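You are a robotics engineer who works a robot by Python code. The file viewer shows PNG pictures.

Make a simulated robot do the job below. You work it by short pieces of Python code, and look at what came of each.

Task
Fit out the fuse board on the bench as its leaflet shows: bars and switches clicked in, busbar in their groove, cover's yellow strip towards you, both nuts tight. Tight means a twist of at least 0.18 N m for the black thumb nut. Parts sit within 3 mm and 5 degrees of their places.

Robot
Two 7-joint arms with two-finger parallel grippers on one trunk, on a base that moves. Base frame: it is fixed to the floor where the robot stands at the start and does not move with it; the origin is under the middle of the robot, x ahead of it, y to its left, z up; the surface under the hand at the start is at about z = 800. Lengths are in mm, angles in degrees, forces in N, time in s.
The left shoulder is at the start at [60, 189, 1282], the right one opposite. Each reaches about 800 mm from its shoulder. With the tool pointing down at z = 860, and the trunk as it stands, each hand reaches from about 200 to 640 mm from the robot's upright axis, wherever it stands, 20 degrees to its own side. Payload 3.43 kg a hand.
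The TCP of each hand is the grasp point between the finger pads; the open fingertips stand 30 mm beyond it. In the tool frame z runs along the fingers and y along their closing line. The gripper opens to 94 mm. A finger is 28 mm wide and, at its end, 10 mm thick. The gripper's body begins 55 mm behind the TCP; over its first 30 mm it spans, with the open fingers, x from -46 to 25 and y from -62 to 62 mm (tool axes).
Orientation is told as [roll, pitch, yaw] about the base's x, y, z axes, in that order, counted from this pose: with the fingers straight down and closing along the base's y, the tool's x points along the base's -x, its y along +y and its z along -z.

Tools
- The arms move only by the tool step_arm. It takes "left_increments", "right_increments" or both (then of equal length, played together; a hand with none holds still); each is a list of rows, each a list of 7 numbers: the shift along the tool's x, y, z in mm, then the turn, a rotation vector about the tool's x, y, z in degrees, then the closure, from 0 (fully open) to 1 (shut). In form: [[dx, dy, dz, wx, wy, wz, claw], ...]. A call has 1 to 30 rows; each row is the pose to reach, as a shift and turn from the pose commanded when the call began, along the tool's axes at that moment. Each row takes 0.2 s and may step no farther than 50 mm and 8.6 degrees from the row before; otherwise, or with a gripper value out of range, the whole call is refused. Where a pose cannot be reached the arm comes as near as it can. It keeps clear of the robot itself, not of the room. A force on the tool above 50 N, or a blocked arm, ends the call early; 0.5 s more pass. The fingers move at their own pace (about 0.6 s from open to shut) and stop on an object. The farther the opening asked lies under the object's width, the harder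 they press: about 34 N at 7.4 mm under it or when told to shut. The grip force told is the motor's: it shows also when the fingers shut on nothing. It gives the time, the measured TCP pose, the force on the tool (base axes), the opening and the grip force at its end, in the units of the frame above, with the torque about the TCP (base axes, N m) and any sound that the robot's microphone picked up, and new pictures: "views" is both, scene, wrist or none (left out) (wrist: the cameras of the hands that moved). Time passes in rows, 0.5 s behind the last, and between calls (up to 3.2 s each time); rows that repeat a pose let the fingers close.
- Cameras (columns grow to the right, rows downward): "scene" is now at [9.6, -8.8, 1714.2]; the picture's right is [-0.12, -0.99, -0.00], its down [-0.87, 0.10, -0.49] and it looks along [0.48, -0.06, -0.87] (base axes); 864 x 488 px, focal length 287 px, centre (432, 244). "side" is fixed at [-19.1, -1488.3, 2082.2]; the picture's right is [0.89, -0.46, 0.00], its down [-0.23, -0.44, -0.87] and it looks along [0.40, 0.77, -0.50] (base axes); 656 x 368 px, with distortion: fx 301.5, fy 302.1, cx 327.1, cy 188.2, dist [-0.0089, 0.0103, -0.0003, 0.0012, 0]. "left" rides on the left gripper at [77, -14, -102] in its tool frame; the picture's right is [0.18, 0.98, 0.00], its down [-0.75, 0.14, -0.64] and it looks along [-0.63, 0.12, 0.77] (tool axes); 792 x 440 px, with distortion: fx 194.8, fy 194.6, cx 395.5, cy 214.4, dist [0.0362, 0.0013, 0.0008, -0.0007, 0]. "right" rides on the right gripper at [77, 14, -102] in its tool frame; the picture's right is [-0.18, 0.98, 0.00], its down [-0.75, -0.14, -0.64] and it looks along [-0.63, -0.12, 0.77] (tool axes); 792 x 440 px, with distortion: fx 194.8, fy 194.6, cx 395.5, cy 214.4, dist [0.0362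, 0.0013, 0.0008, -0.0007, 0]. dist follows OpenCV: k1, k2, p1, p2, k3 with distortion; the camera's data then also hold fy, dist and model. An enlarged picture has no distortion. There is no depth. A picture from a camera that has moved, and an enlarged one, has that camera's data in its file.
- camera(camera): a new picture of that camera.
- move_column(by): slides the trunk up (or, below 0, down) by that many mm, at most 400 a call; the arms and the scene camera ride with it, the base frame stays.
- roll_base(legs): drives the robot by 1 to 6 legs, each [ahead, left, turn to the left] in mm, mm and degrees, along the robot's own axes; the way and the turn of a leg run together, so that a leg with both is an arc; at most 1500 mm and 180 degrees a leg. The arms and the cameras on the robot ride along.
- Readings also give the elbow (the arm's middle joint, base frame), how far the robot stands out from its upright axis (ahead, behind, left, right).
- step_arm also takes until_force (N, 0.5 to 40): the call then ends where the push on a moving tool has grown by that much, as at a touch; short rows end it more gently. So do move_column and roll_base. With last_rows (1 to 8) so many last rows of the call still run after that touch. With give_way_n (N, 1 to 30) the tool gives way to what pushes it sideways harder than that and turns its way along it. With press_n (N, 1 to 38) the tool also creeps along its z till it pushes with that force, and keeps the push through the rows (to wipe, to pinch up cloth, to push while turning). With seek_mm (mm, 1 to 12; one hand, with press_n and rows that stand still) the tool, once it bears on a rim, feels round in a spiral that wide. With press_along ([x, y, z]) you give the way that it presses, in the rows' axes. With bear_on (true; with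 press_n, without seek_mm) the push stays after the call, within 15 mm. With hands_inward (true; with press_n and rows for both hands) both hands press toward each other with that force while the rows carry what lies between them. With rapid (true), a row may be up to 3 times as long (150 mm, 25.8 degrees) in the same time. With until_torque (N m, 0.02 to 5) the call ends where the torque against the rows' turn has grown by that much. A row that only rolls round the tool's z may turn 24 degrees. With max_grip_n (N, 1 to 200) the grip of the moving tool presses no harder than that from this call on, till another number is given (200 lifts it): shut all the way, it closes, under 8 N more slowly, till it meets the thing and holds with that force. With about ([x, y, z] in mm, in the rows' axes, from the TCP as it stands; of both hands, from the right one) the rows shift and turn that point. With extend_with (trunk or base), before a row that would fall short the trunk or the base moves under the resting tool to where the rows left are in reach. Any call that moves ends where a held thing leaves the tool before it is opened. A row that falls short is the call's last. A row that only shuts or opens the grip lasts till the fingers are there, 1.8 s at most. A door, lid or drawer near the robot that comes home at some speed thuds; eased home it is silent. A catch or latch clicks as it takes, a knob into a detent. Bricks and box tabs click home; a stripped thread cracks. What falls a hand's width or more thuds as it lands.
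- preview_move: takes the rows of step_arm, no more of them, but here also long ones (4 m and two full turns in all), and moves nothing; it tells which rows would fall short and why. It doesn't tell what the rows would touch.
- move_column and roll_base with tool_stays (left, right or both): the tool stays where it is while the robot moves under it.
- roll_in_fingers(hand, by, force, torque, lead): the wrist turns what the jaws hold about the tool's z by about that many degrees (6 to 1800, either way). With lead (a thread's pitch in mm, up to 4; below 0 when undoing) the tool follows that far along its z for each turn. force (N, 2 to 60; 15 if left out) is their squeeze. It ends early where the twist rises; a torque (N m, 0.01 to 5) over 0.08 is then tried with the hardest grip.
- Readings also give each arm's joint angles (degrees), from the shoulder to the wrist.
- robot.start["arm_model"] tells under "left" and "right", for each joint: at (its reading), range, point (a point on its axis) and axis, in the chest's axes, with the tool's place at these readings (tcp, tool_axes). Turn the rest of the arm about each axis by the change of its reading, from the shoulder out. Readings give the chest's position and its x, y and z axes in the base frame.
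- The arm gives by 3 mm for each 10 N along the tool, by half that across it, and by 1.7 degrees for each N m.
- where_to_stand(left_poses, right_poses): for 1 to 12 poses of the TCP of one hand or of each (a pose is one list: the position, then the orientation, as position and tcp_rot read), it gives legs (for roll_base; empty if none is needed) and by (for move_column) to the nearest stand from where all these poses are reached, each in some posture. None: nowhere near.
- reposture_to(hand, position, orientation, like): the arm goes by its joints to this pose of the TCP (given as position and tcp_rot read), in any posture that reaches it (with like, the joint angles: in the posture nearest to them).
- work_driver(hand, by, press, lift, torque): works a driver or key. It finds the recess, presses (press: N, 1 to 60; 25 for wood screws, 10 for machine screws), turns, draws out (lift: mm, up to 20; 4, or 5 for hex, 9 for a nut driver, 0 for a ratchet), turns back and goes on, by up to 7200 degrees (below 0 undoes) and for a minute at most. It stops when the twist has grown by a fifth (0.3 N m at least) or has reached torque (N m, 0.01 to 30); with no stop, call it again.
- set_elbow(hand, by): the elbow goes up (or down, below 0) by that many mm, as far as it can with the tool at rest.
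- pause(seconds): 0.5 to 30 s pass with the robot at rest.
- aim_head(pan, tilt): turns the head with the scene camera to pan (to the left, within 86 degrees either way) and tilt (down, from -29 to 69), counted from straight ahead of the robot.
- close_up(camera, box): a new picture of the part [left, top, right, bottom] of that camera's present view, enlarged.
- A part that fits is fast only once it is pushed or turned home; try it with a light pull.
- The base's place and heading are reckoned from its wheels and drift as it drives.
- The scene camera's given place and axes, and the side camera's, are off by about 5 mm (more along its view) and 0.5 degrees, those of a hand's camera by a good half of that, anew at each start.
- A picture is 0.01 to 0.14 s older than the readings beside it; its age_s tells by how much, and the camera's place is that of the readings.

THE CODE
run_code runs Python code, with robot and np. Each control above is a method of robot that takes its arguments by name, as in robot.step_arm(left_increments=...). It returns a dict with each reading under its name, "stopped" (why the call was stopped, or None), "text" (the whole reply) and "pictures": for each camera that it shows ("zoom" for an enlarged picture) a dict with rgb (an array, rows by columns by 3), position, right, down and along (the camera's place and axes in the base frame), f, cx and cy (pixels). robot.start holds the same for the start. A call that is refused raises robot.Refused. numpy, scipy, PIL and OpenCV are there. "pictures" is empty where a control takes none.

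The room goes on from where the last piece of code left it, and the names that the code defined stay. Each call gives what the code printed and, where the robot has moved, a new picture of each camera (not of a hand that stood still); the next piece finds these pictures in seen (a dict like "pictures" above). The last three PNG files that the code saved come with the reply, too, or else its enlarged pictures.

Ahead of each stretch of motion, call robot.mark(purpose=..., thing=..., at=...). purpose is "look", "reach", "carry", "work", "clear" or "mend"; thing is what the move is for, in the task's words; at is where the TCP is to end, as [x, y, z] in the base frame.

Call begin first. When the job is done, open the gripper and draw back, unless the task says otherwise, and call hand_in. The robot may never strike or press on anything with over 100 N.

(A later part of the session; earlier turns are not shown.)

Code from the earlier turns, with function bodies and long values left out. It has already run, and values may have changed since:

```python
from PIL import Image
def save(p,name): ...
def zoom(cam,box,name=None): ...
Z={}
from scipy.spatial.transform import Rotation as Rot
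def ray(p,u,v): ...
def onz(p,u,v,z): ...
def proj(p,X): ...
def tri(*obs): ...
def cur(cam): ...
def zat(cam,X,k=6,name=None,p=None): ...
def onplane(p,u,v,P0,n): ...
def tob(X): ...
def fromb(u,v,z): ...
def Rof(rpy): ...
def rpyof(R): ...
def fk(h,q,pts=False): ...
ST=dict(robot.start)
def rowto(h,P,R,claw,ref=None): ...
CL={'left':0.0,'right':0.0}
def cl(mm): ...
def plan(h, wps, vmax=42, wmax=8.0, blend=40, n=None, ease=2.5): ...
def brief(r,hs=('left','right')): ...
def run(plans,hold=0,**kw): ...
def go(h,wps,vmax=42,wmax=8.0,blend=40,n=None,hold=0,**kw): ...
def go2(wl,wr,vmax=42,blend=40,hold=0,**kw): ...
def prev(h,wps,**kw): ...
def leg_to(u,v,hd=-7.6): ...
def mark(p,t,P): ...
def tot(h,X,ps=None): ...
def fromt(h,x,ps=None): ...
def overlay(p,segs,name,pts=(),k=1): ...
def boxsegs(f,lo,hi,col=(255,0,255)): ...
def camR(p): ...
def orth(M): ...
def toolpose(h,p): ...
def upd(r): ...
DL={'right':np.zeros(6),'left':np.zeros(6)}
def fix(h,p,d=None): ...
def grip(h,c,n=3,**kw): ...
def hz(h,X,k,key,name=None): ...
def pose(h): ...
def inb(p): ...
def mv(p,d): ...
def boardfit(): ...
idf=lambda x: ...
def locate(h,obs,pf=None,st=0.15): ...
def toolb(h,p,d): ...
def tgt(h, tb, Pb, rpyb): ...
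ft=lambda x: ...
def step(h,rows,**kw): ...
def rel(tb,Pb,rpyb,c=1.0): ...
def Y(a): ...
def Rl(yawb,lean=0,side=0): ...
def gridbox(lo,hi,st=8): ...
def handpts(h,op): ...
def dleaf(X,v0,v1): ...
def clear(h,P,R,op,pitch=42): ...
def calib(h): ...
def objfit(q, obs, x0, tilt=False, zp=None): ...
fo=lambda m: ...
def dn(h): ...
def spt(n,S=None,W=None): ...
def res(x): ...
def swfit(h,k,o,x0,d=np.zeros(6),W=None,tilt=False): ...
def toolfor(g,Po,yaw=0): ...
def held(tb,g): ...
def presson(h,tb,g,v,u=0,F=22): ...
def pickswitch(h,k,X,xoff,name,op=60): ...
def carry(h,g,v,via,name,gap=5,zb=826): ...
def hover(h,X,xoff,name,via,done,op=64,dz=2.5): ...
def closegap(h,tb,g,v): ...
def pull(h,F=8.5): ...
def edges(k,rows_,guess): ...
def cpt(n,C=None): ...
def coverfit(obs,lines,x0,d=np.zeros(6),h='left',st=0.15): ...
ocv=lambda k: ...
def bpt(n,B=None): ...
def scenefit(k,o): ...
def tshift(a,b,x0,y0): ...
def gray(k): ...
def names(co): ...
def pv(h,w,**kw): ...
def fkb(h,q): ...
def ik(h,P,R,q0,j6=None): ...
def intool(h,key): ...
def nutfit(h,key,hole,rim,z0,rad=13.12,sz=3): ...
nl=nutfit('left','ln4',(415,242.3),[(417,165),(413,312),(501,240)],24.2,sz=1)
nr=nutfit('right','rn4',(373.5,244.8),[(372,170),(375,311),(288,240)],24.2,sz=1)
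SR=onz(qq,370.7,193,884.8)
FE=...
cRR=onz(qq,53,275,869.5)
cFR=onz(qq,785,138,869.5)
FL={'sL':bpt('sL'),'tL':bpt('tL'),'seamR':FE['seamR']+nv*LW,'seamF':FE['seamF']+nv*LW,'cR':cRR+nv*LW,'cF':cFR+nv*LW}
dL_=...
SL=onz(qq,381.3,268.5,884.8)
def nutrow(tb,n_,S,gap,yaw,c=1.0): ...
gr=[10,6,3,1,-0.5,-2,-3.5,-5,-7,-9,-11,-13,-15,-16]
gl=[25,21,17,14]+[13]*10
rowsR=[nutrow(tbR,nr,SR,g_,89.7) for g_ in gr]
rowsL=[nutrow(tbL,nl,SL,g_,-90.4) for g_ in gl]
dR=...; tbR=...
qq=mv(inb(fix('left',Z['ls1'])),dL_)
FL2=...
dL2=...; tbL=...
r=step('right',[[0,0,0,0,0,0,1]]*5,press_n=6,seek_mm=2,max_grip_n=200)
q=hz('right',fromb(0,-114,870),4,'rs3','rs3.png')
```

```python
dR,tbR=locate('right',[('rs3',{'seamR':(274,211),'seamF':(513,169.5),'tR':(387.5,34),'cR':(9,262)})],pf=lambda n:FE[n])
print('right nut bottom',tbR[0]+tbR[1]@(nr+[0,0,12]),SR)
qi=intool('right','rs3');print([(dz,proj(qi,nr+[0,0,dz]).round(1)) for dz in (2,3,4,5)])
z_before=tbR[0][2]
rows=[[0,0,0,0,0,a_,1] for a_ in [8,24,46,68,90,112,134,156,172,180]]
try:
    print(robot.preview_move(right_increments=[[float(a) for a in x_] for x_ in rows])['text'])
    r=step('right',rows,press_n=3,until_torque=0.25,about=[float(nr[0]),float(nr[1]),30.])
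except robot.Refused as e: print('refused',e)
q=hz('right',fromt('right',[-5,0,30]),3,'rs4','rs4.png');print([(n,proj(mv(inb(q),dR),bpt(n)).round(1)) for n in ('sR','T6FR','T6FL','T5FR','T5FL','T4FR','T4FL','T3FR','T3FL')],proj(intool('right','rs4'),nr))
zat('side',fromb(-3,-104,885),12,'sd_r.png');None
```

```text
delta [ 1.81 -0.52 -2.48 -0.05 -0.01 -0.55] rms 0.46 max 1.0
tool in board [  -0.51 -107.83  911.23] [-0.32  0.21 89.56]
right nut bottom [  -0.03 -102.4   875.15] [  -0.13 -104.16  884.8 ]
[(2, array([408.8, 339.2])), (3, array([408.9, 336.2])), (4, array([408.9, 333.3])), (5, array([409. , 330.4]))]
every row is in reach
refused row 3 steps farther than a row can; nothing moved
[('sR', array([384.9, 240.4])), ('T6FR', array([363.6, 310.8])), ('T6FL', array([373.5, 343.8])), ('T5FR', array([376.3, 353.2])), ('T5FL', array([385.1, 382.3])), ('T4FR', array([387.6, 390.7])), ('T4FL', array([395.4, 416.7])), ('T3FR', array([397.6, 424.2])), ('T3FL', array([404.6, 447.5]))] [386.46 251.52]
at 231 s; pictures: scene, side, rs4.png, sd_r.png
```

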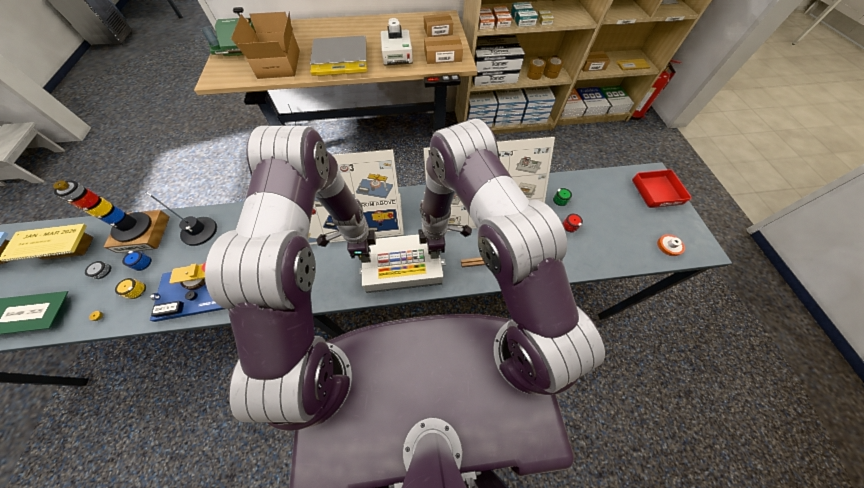

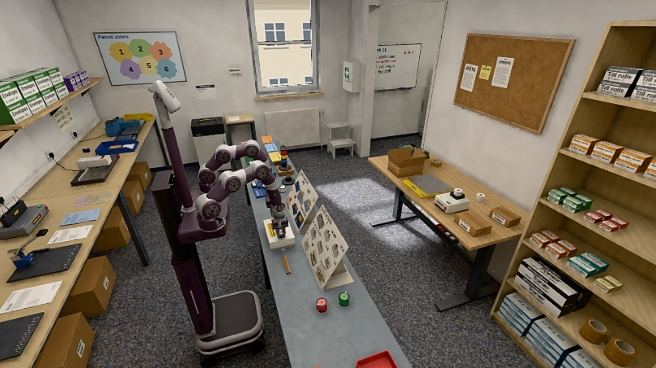

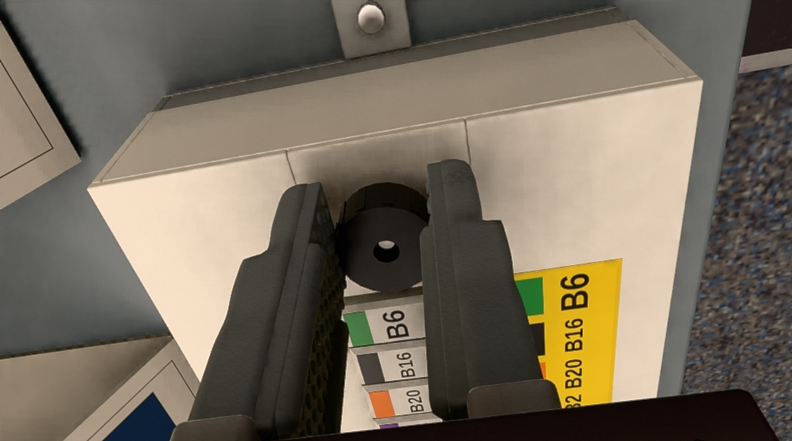

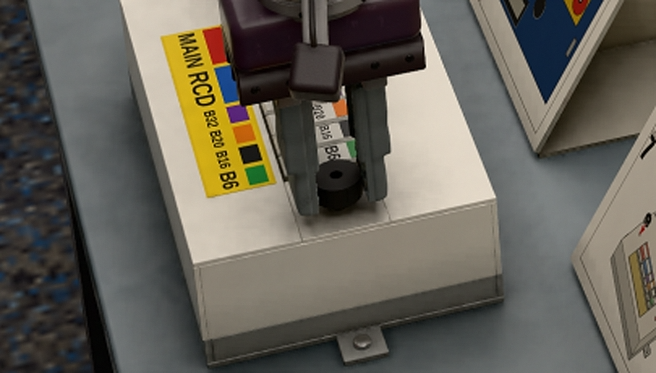

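```python
rows=[[0,0,0,0,0,a_,1] for a_ in np.linspace(0,180,23)[1:]]
try:
    r=step('right',rows,press_n=3,until_torque=0.25,about=[float(nr[0])+0.6,float(nr[1]),30.])
except robot.Refused as e: print('refused',e)
q=hz('right',fromt('right',[-5,0,30]),3,'rs4','rs4.png');print([(n,proj(mv(inb(q),dR),bpt(n)).round(1)) for n in ('sR','T6FR','T6FL','T5FR','T5FL','T4FR','T4FL','T3FR','T3FL')],proj(intool('right','rs4'),nr))
q=hz('right',fromt('right',nr),8,'rs4b','rs4b.png');qi=intool('right','rs4b');print([(dz,proj(qi,nr+[0,0,dz]).round(1)) for dz in (0,1,2,3,4,5)])
zat('side',fromb(-3,-104,885),12,'sd_r.png');None
```

```text
t 235.6 stopped: None
  right bench [ -3.92 -99.19 911.8 ] rot [0.2, -0.4, -97.6] F [-0.8, -4.8, 2.8] T [-0.2, 0.17, 0.07] open 24.6 grip 33.3 q [-20.3, 52.4, 21.7, 92.1, -2.0, 13.7, 112.6]
  * right joints allow a turn about the tool's z of : [60.0, -280.0]
  * stops so far : 1, the hardest at 65 N
[('sR', array([398.7, 246.9])), ('T6FR', array([429.5, 101.7])), ('T6FL', array([419.5,  39.7])), ('T5FR', array([416.1,  19.1])), ('T5FL', array([404.1, -55.5])), ('T4FR', array([400. , -80.4])), ('T4FL', array([ 385.2, -171.8])), ('T3FR', array([ 380.2, -202.7])), ('T3FL', array([ 361.7, -317.2]))] [386.76 247.82]
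[(0, array([373.1, 256.6])), (1, array([373.3, 250.6])), (2, array([373.4, 244.7])), (3, array([373.6, 238.8])), (4, array([373.8, 232.9])), (5, array([373.9, 227.2]))]
at 236 s; pictures: scene, right, side, rs4.png, rs4b.png, sd_r.png
```

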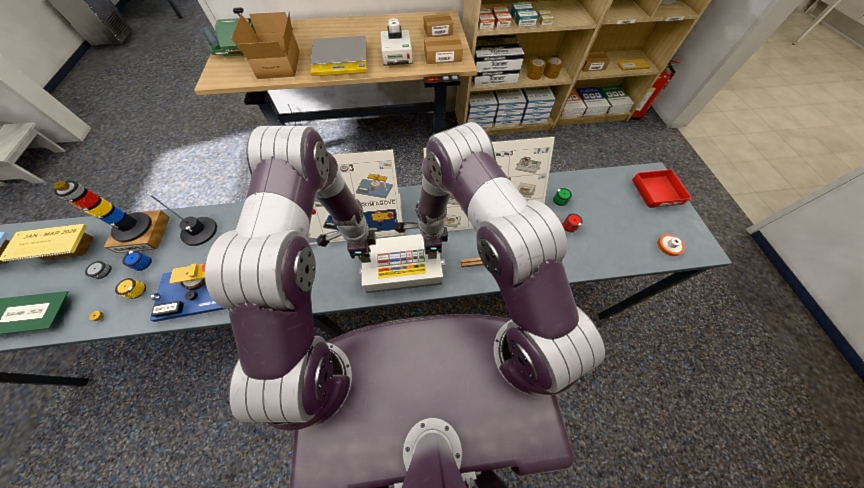

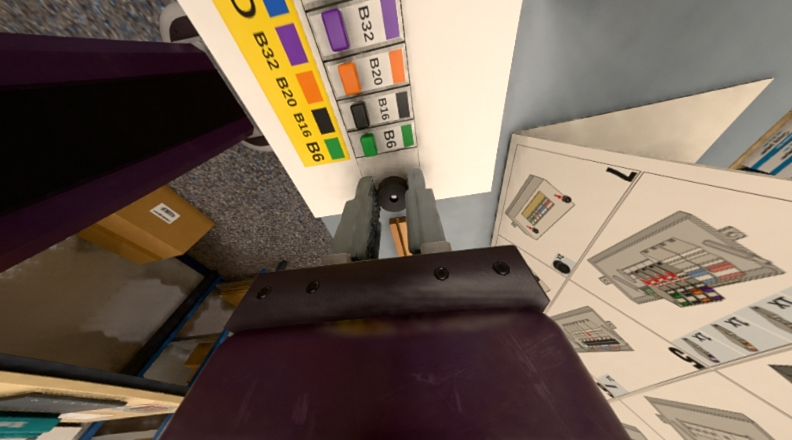

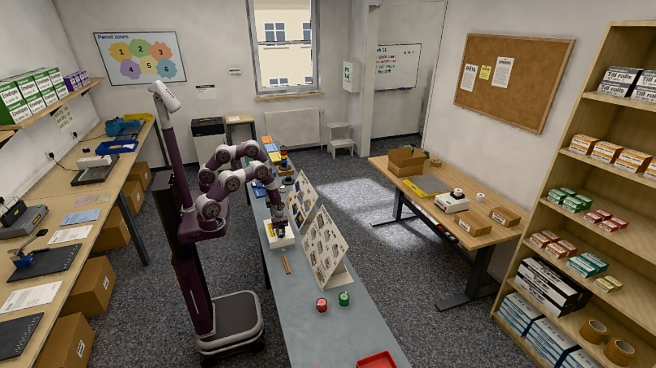

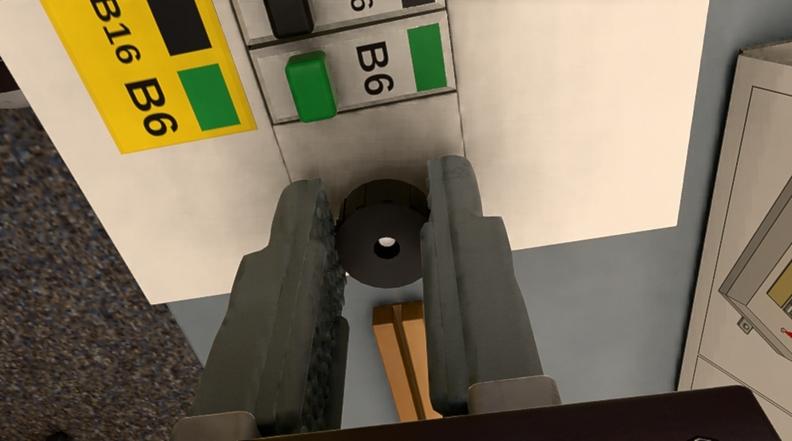

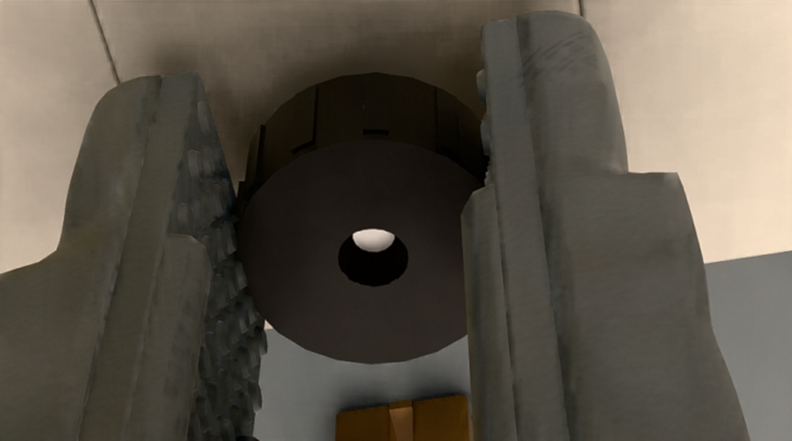

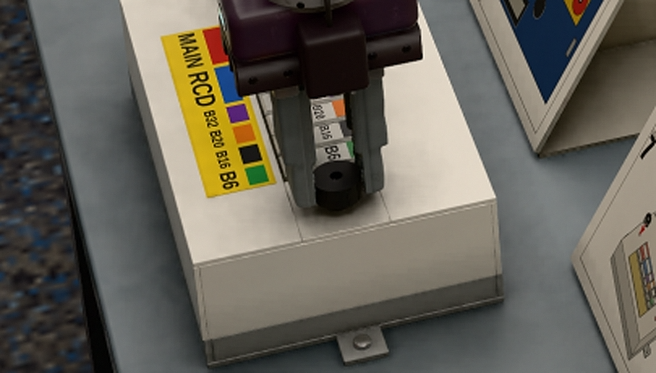

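```python
PF=lambda n:FE[n] if n in FE else bpt(n)
dR2,tbR=locate('right',[('rs4',{'T6FR':(417.5,91.5),'T6FL':(407,29.5),'cF':(151.5,305),'cR':(677,225.5)})],pf=PF,st=0.3)
print('right nut bottom',tbR[0]+tbR[1]@(nr+[0,0,12]),SR)
qq=mv(inb(fix('right',Z['rs4b'])),dR2);print(onz(qq,373.5,234,884.8))
for i in range(3):
    p_=cur('right');P_,R_=toolpose('right',p_);print(tob(P_),rpyof(R_))
Pf,Rf=fkb('right',ST['right_joint angles']);print(tob(Pf),rpyof(Rf))
Pf,Rf=fkb('right',[-18.9, 53.5, 18.7, 95.5, -0.6, 11.9, -70.2]);print(tob(Pf),rpyof(Rf));print(DL)
```

```text
delta [ 3.54 -3.54 -3.17 -0.09 -0.17 -0.27] rms 0.62 max 1.3
tool in board [ -0.06 -99.88 910.18] [  0.16  -0.52 -90.25]
right nut bottom [  -0.23 -105.76  874.17] [  -0.13 -104.16  884.8 ]
[   0.08 -104.01  884.8 ]
[ -3.51 -96.27 913.28] [ -0.01  -0.43 -97.58]
[ -3.51 -96.27 913.28] [ -0.01  -0.43 -97.58]
[ -3.51 -96.27 913.28] [ -0.01  -0.43 -97.58]
[ -4.   -97.18 913.51] [  0.25  -0.4  -97.61]
[  -5.16 -106.43  913.97] [-0.4  -0.02 82.43]
{'right': array([2.03, 3.95, 2.96, 0.56, 0.26, 0.11]), 'left': array([ 2.48, -2.77, -0.68,  0.28,  0.2 , -0.06])}
at 236 s; pictures: none, as the robot has not moved
```

```python
mark('carry','black thumb nut',fromb(-6,105,912))
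r=step('left',[[0,0,0,0,0,0,1]]*5,press_n=6,seek_mm=2,max_grip_n=200)
q=hz('left',fromt('left',[12,0,30]),2.6,'ls3','ls3.png');print([(n,proj(mv(inb(q),dL2),X_).round(1)) for n,X_ in FL2.items()])
q=hz('left',fromt('left',nl),8,'ls3b','ls3b.png');qi=intool('left','ls3b');print([(dz,proj(qi,nl+[0,0,dz]).round(1)) for dz in (0,1,2,3,4,5)])
```

```text
t 243.0 stopped: stopped in row 5 (left hand): it sank and bears again, or is held from two sides; the commanded pose is now the measured one
  left bench [ -5.62 104.88 912.4 ] rot [0.0, -0.1, -97.6] F [-0.2, -3.5, -1.1] T [-0.12, 0.02, -0.01] open 23.2 grip 33.1 q [-6.7, 47.4, 28.6, 93.3, 0.7, 10.5, -84.3]
  * left_mean force : [-0.33, -0.08, 3.45]
  * right_mean force : [-0.3, -5.22, 3.36]
  * left joints allow a turn about the tool's z of : [80.0, -250.0]
  * the left tool went since the first touch : [0.0, 0.1, 0.0]
  * stops so far : 1, the hardest at 65 N
  * stopped in row 5 (left hand) : it sank and bears again, or is held from two sides; the commanded pose is now the measured one
[('tL', array([411.6,  79.4])), ('seamF', array([332.1, 167.7])), ('seamR', array([487.5, 196.1])), ('cF', array([126.8, 132.5])), ('cR', array([661.4, 227.8]))]
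[(0, array([423.6, 253.4])), (1, array([423.5, 247.7])), (2, array([423.4, 242. ])), (3, array([423.2, 236.4])), (4, array([423.1, 230.9])), (5, array([423. , 225.4]))]
at 243 s; pictures: scene, left, side, ls3.png, ls3b.png
```

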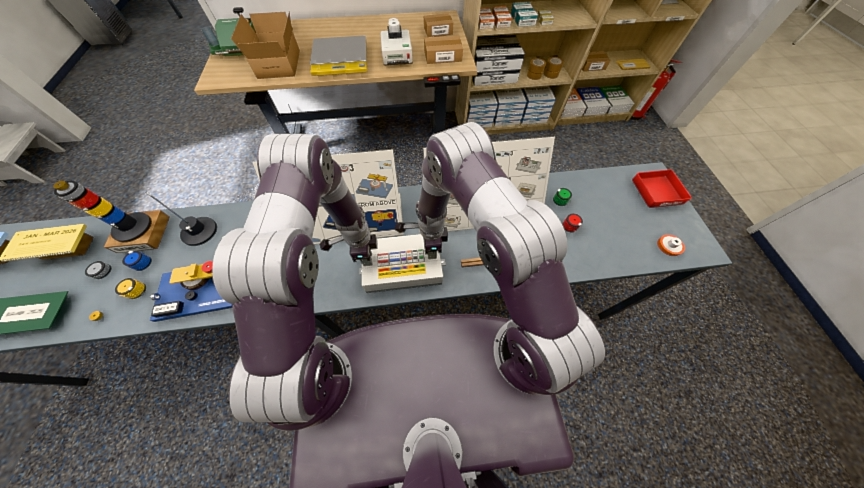

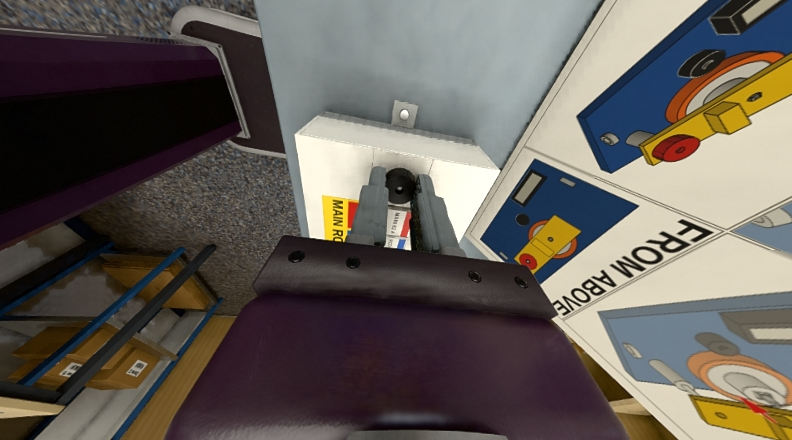

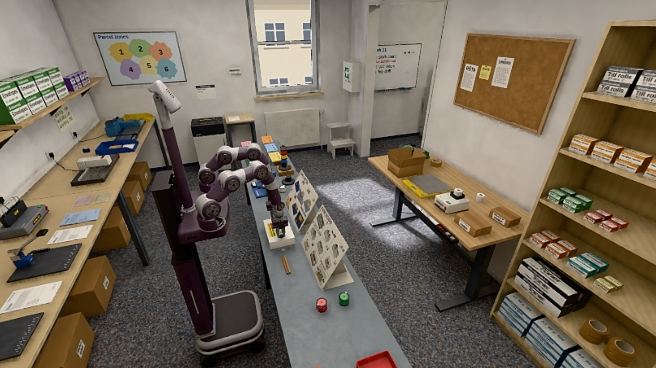

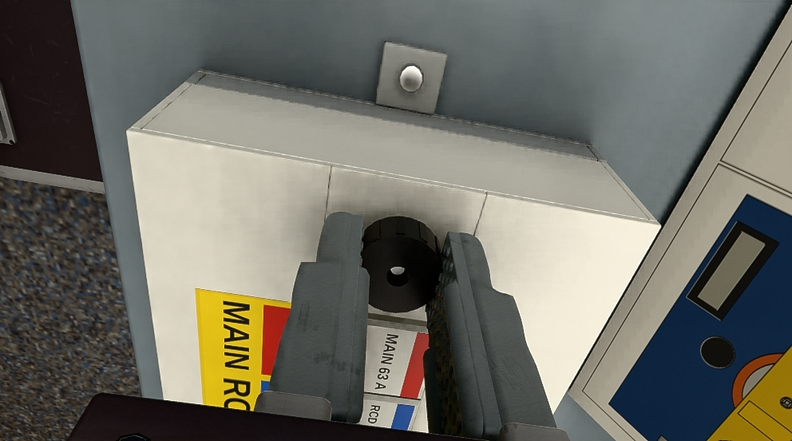

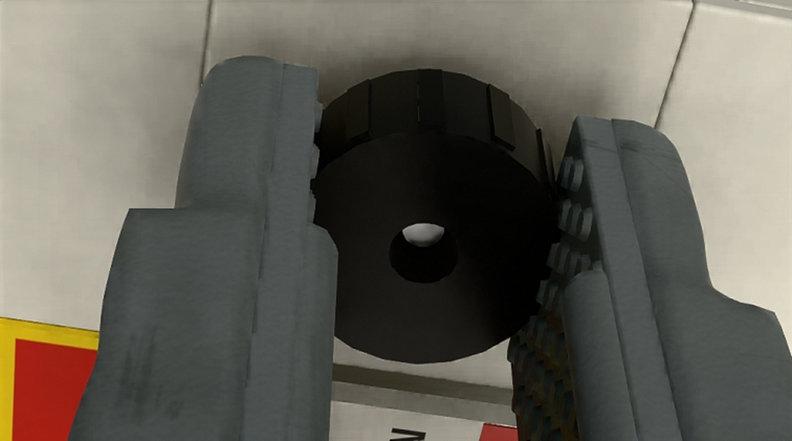

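```python
dL3,tbL=locate('left',[('ls3',{'tL':(411,78.5),'seamF':(331,167),'seamR':(486.5,193),'cF':(126.5,131.5),'cR':(661,225)})],pf=lambda n:FL2[n])
print('left nut bottom',tbL[0]+tbL[1]@(nl+[0,0,12]),SL)
def arow(a,c,ax,sh):
    R_=Rot.from_euler('z',a,degrees=True).as_matrix();ax=np.array([*ax,0.])
    return [float(v) for v in list(ax-R_@ax+np.array(sh))+[0,0,a,c]]
A_=np.linspace(0,45,7)[1:]
mark('work','black thumb nuts',fromb(-5.6,105,912))
r=upd(robot.step_arm(left_increments=[arow(a,1,(0.8,0),(-0.5,0,0)) for a in A_],right_increments=[arow(a,1,(-4.2,-0.2),(-0.8,0,0)) for a in A_],press_n=3,until_torque=0.25));brief(r)
def tips(tag):
    out=[]
    for h,n_ in (('left',NN['left']),('right',NN['right'])):
        hz(h,fromt(h,n_),12,h+tag);out.append(Z[h+tag]['rgb'][:,146:646])
    im=np.hstack(out).astype(float);im=(255*(im/255)**0.6).astype(np.uint8)
    Image.fromarray(im).save('tips.png')
from PIL import Image
NN={'left':nl,'right':nr};tips('t1')
```

```text
delta [ 6.16 -1.6  -0.87  0.02  0.01 -0.57] rms 0.37 max 0.76
tool in board [ -0.21 102.24 911.36] [  0.01  -0.02 -90.59]
left nut bottom [ -0.04 102.42 875.49] [ -0.25 103.67 884.8 ]
t 244.7 stopped: None
  left bench [ -6.26 104.39 912.3 ] rot [0.0, -0.1, -142.8] F [-1.2, -2.2, 2.5] T [0.0, 0.02, 0.05] open 23.2 grip 33.4 q [-6.8, 47.2, 29.3, 92.6, 0.4, 10.9, -129.0]
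  right bench [  0.11 -98.35 912.2 ] rot [0.1, -0.2, -142.8] F [-0.2, -2.8, 2.5] T [-0.03, 0.0, -0.01] open 24.5 grip 33.0 q [-19.8, 52.4, 22.4, 90.8, -1.2, 14.4, 156.4]
  * left joints allow a turn about the tool's z of : [40.0, -300.0]
  * right joints allow a turn about the tool's z of : [10.0, -330.0]
  * stops so far : 1, the hardest at 65 N
at 245 s; pictures: scene, right, left, side, tips.png
```

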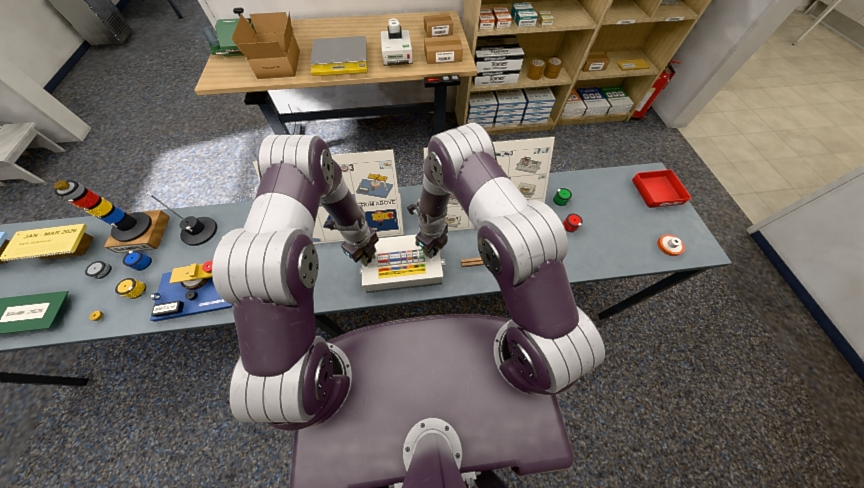

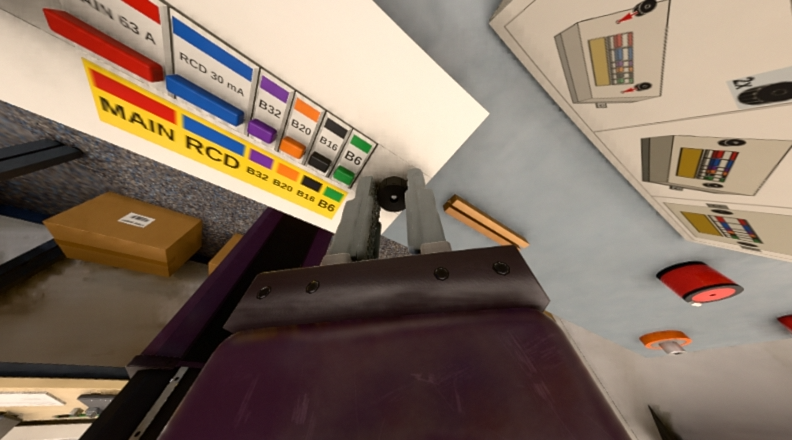

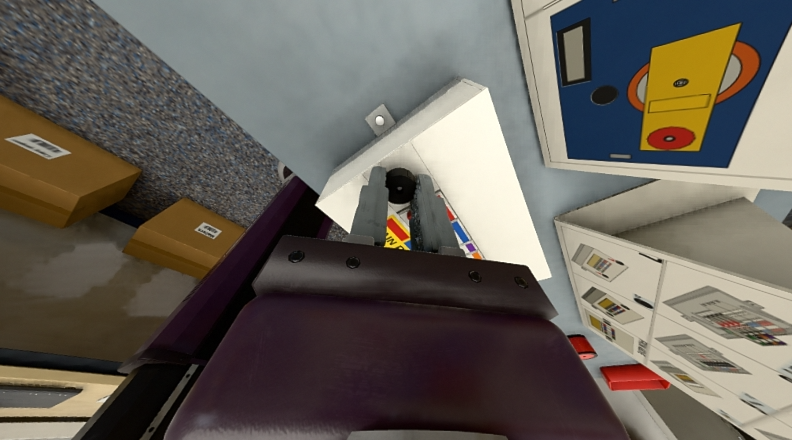

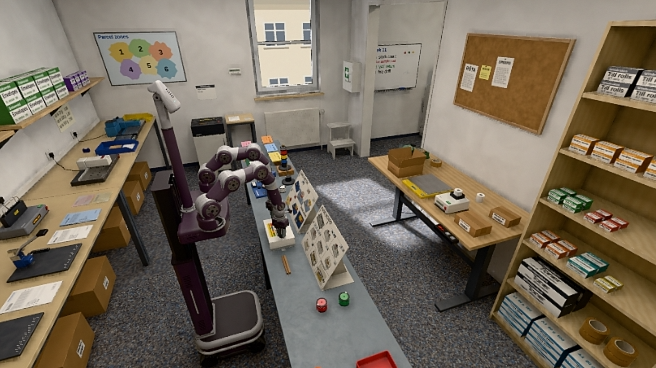

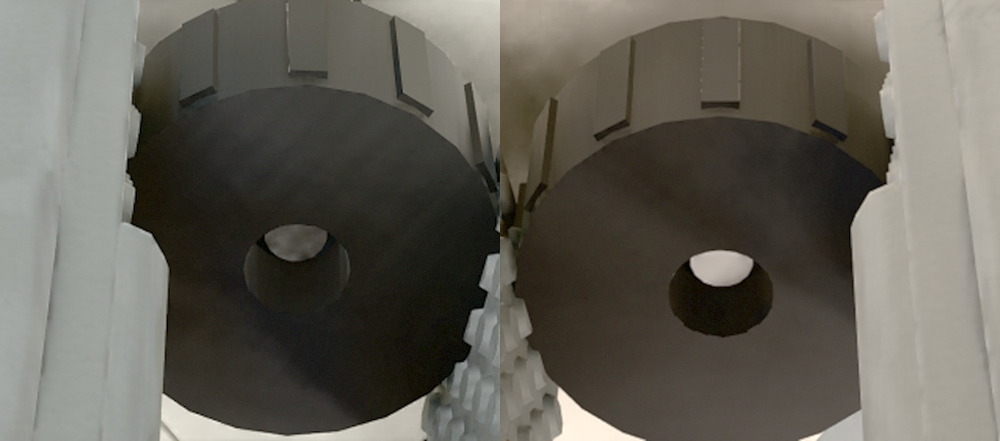

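```python
co=cl(35)
ANG=[8,26,49.5,73,96.5,120,143.5,167,190.5,214,237.5,258,273,280]
sh={'left':[1.0,0,-1.5],'right':[-4.5,0.1,-2.3]}
args={h+'_increments':[[0,0,0,0,0,0,co],sh[h]+[0,0,0,co]]+[sh[h]+[0,0,-a,co] for a in ANG] for h in sh}
t_=robot.preview_move(**args)['text'];print(t_)
if 'every row' in t_:
    try: r=upd(robot.step_arm(**args));brief(r);CL['left']=CL['right']=co
    except robot.Refused as e: print('refused',e)
NN={'left':np.array([0,0,23.4]),'right':np.array([0,0,23.2])}
for h in NN: hz(h,fromt(h,NN[h]),6,h+'b1',h+'b1.png');print(proj(intool(h,h+'b1'),NN[h]))
```

```text
every row is in reach
t 248.5 stopped: None
  left bench [ -5.11 106.36 913.3 ] rot [0.1, -0.1, 137.5] F [-0.3, 0.0, -0.3] T [0.0, 0.0, 0.0] open 35.3 grip 0.0 q [-6.6, 46.4, 30.6, 91.8, 0.2, 11.2, 151.1]
  right bench [  -3.37 -101.74  912.9 ] rot [0.1, 0.1, 137.4] F [-0.3, 0.1, -0.8] T [-0.01, 0.0, 0.03] open 34.6 grip 0.0 q [-19.4, 51.4, 23.2, 91.7, -0.6, 13.7, -124.6]
  * left joints allow a turn about the tool's z of : [320.0, -20.0]
  * right joints allow a turn about the tool's z of : [290.0, -50.0]
  * stops so far : 1, the hardest at 65 N
[421.01 234.92]
[378.29 253.67]
at 249 s; pictures: scene, right, left, side, leftb1.png, rightb1.png
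```

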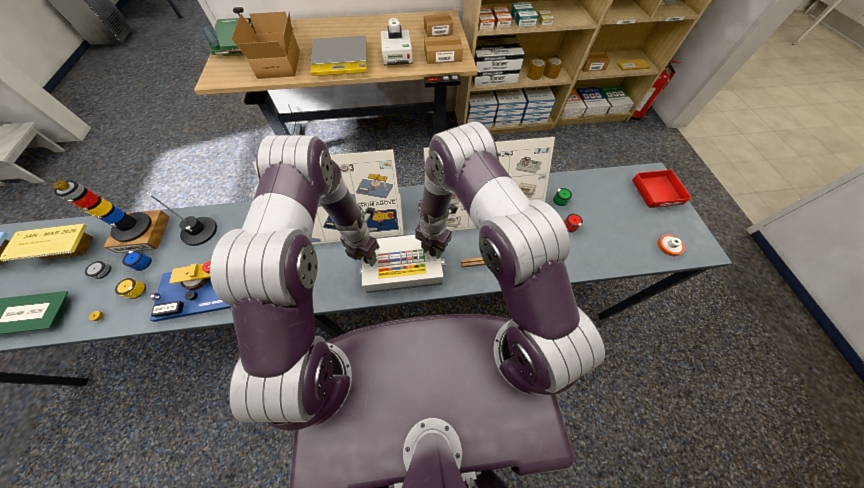

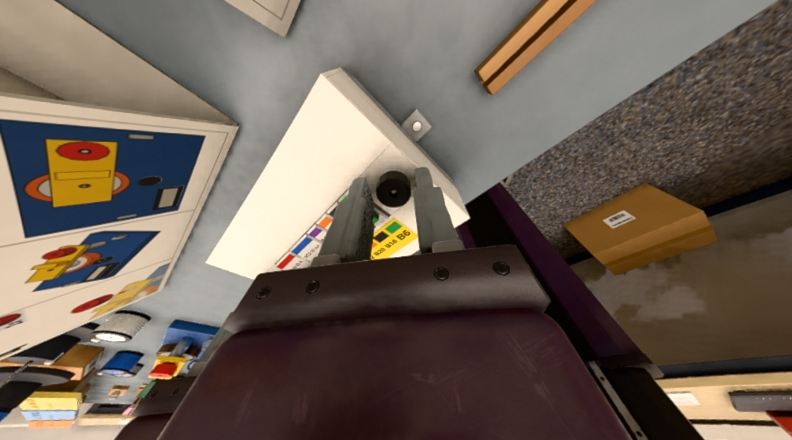

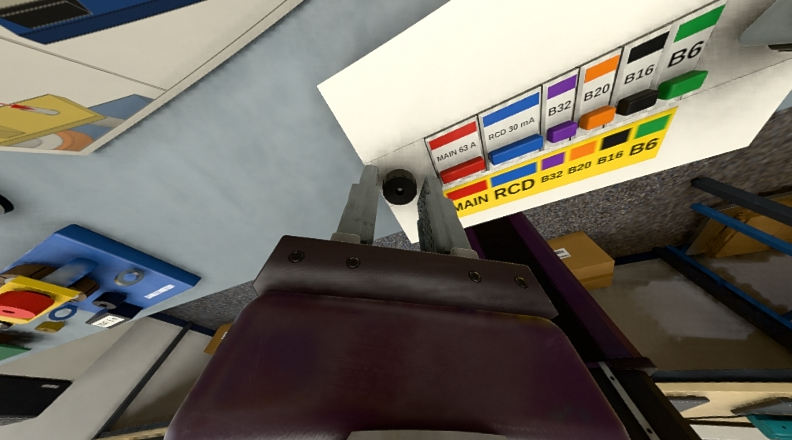

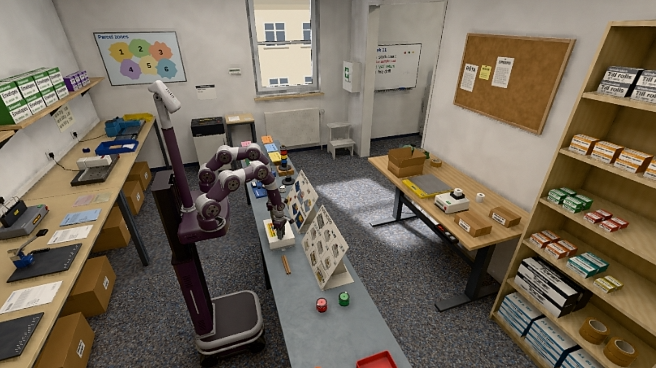

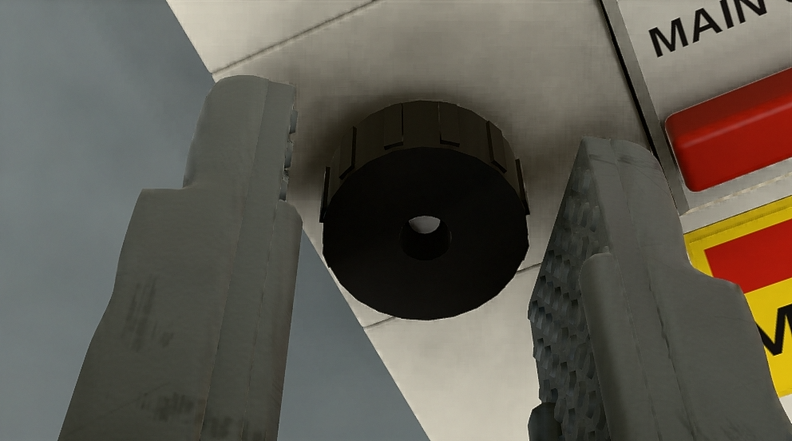

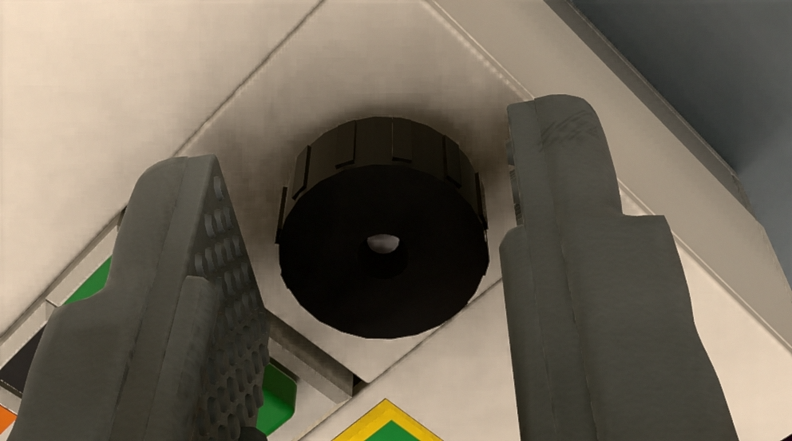

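```python
def fwd(sh,ang=ANG,gn=12,tq=0.15,pn=3):
    args={h+'_increments':[list(sh[h])+[0,0,0,co],list(sh[h])+[0,0,0,1]]+[list(sh[h])+[0,0,float(a),1] for a in ang] for h in sh}
    r=upd(robot.step_arm(**args,max_grip_n=gn,until_torque=tq,press_n=pn));brief(r)
    for h in sh: CL[h]=1.0
    return r
try: r=fwd({'left':[-0.3,0.6,0],'right':[-0.2,0.6,0]})
except robot.Refused as e: print('refused',e)
tips('t2')
```

```text
t 253.4 stopped: None
  left bench [ -5.48 106.11 911.5 ] rot [0.2, 0.0, -142.9] F [4.1, -0.1, 4.1] T [0.05, -0.06, 0.03] open 23.7 grip 10.1 q [-6.6, 45.0, 33.7, 89.7, 0.6, 11.2, -129.8]
  right bench [  -3.99 -102.43  911.1 ] rot [0.2, -0.1, -143.0] F [-0.1, 1.8, 2.2] T [0.0, -0.02, 0.0] open 25.2 grip 9.5 q [-19.5, 48.8, 28.7, 87.8, -0.9, 14.4, 156.1]
  * left joints allow a turn about the tool's z of : [40.0, -300.0]
  * right joints allow a turn about the tool's z of : [10.0, -330.0]
  * stops so far : 1, the hardest at 65 N
at 253 s; pictures: scene, right, left, side, tips.png
```

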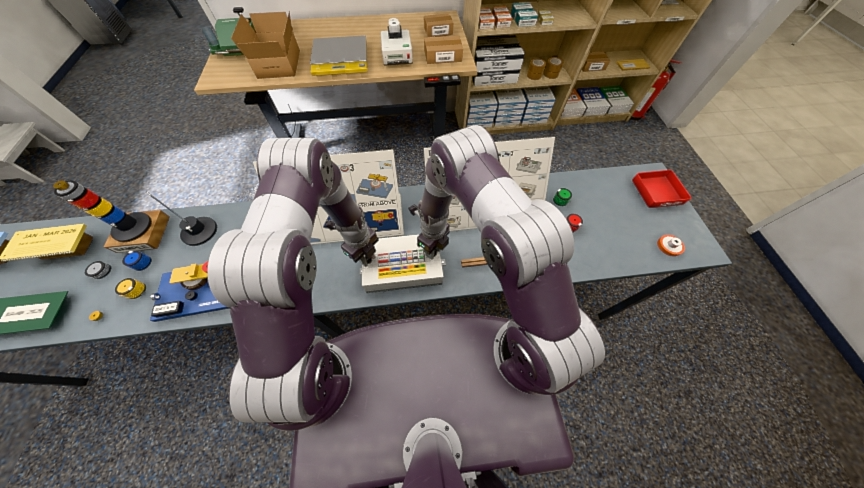

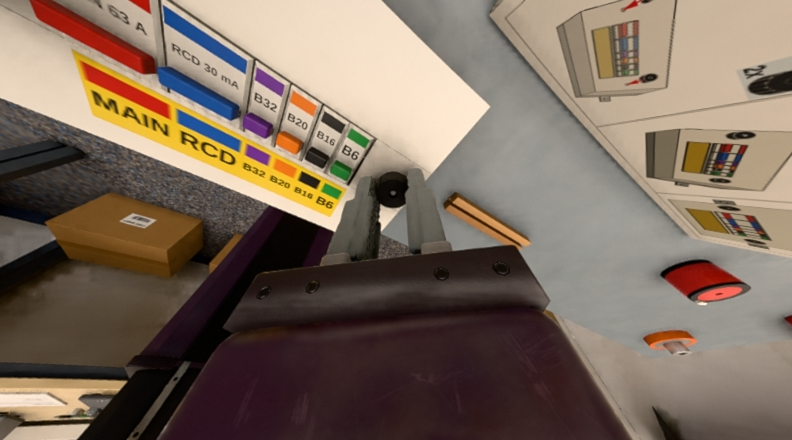

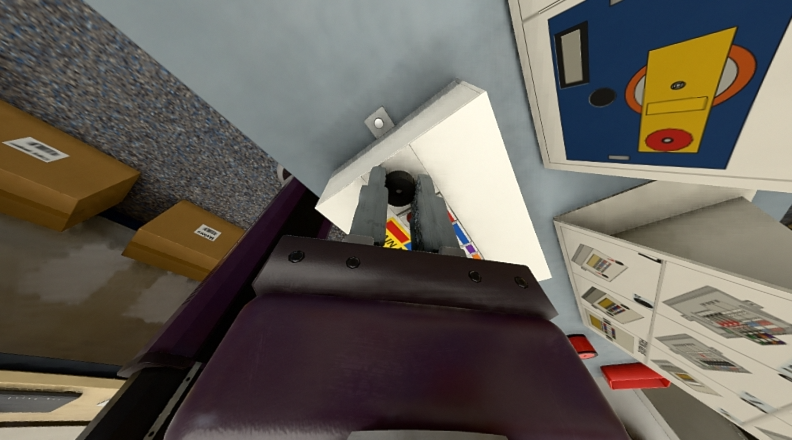

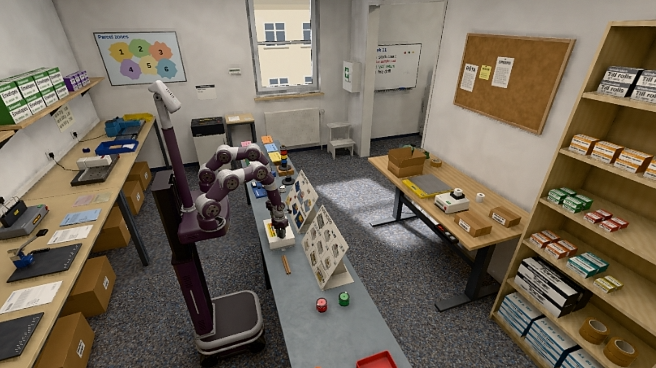

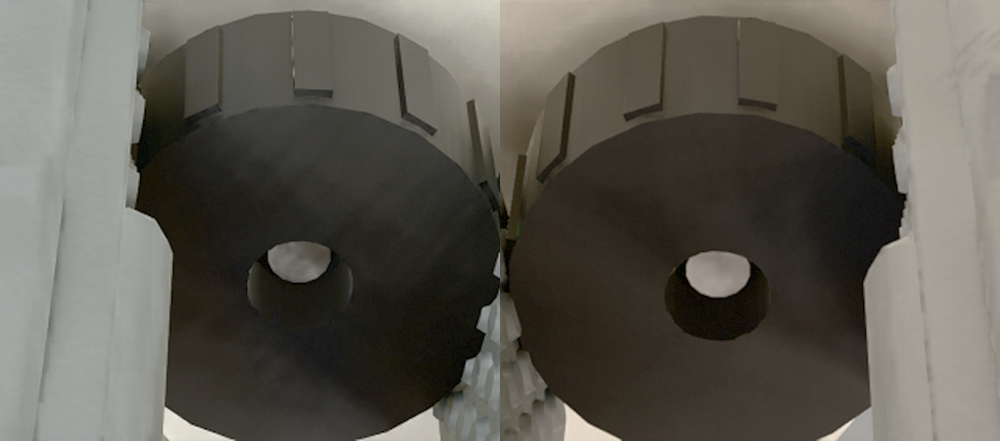

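```python
print([proj(intool(h,h+'t2'),NN[h]).round(1)-[146,0] for h in NN])
co=cl(34.5)
def cycle(hs=('left','right'),dz={'left':0.5,'right':0.5},ang=ANG,back=280,gn=12,tq=0.15):
    args={}
    for h in hs:
        f=Rof(ST[h+'_tcp_rot']).T@np.array(ST[h+'_force'])
        s=[float(np.clip(f[0]*0.06,-.4,.4)),float(np.clip(f[1]*0.06,-.4,.4)),float(dz[h])]
        args[h+'_increments']=[s+[0,0,0,co]]+[s+[0,0,-float(a)*back/280,co] for a in ANG]+[s+[0,0,-back,1]]+[s+[0,0,float(a)-back,1] for a in ang]
    r=upd(robot.step_arm(**args,max_grip_n=gn,until_torque=tq));brief(r,hs);return r
r=cycle(dz={'left':-1.6,'right':-0.9})
tips('t3');print([proj(intool(h,h+'t3'),NN[h]).round(1)-[146,0] for h in NN])
zat('side',fromb(-3,-104,880),14,'sd_r.png');None
```

```text
[array([301.3, 261.3]), array([215.3, 280.2])]
t 261.0 stopped: None
  left bench [ -6.16 105.11 910.6 ] rot [0.2, -0.2, -142.7] F [-2.4, -1.7, 0.9] T [-0.07, 0.0, 0.05] open 23.7 grip 9.7 q [-6.6, 43.8, 35.9, 88.1, 1.3, 12.1, -130.1]
  right bench [  -4.06 -102.64  910.6 ] rot [0.1, 0.0, -142.9] F [1.8, 1.9, 0.2] T [0.02, -0.01, 0.01] open 23.8 grip 10.0 q [-19.4, 47.2, 32.3, 85.2, -0.4, 15.2, 155.3]
  * left joints allow a turn about the tool's z of : [40.0, -300.0]
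  * right joints allow a turn about the tool's z of : [10.0, -330.0]
  * stops so far : 1, the hardest at 65 N
[array([298.1, 265.6]), array([214.4, 281.6])]
at 261 s; pictures: scene, side, tips.png, sd_r.png
```

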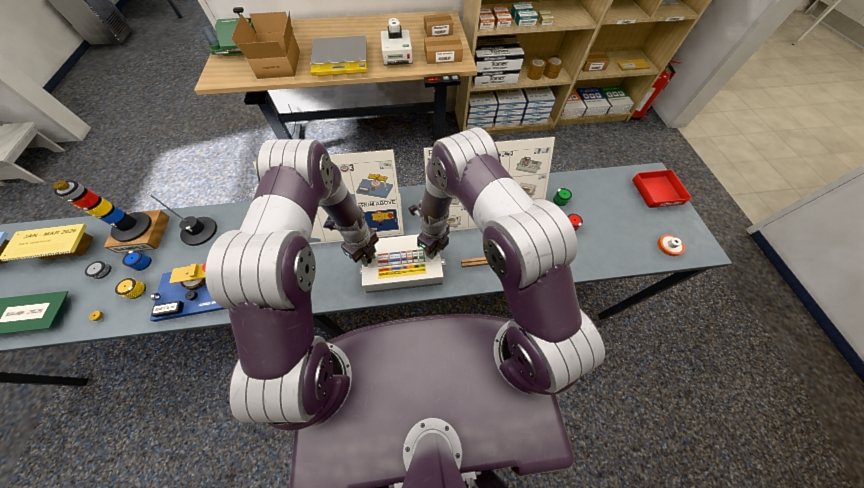

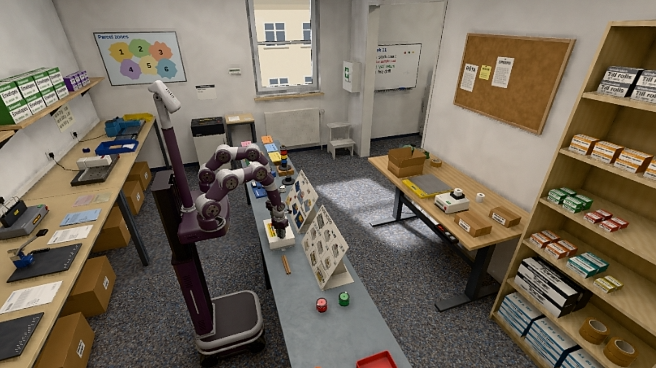

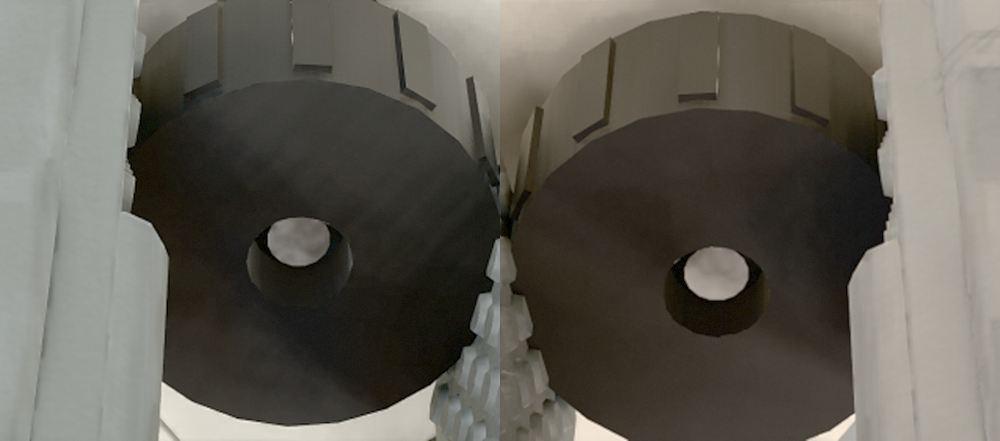

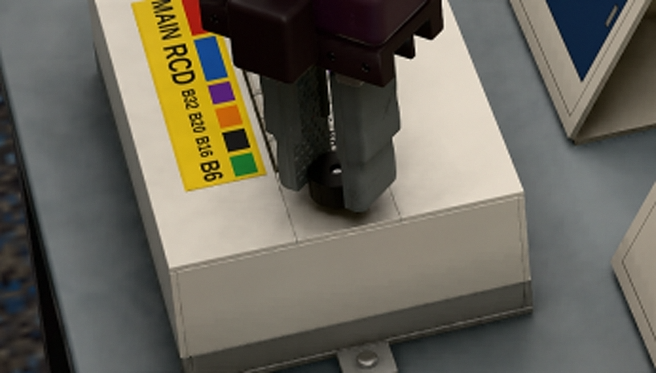

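```python
for i in range(2):
    r=cycle(dz={'left':0.7,'right':0.45})
    if r['stopped'] or max(ST[h+'_torque'][2] for h in NN)>0.11: break
tips('t4');print([proj(intool(h,h+'t4'),NN[h]).round(1)-[146,0] for h in NN])
zat('side',fromb(-3,-104,880),14,'sd_r.png');None
```

```text
t 268.6 stopped: None
  left bench [ -4.46 105.23 910.4 ] rot [0.2, 0.1, -142.8] F [3.0, 1.7, -0.3] T [0.08, -0.07, 0.01] open 23.7 grip 10.1 q [-6.6, 42.8, 39.6, 85.0, 0.0, 12.2, -128.9]
  right bench [  -3.75 -101.18  911.2 ] rot [0.1, -0.4, -143.1] F [-2.0, -2.7, 2.0] T [-0.01, -0.03, 0.02] open 23.8 grip 10.3 q [-19.6, 47.9, 32.5, 84.5, -1.4, 15.3, 156.7]
  * left joints allow a turn about the tool's z of : [40.0, -300.0]
  * right joints allow a turn about the tool's z of : [10.0, -330.0]
  * stops so far : 1, the hardest at 65 N
t 276.6 stopped: None
  left bench [ -4.52 105.73 909.7 ] rot [0.1, -0.3, -142.7] F [-1.4, -2.5, 0.5] T [-0.02, -0.03, 0.02] open 23.7 grip 9.8 q [-6.6, 42.9, 39.8, 84.4, 0.9, 12.9, -129.7]
  right bench [  -4.44 -102.79  909.6 ] rot [0.1, 0.0, -142.9] F [-1.4, 2.8, -0.2] T [0.1, 0.12, -0.04] open 23.8 grip 10.2 q [-19.4, 46.7, 35.1, 82.9, -0.6, 15.3, 155.6]
  * left joints allow a turn about the tool's z of : [40.0, -300.0]
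  * right joints allow a turn about the tool's z of : [10.0, -330.0]
  * stops so far : 1, the hardest at 65 N
[array([285.9, 265.6]), array([219. , 281.6])]
at 277 s; pictures: scene, side, tips.png, sd_r.png
```

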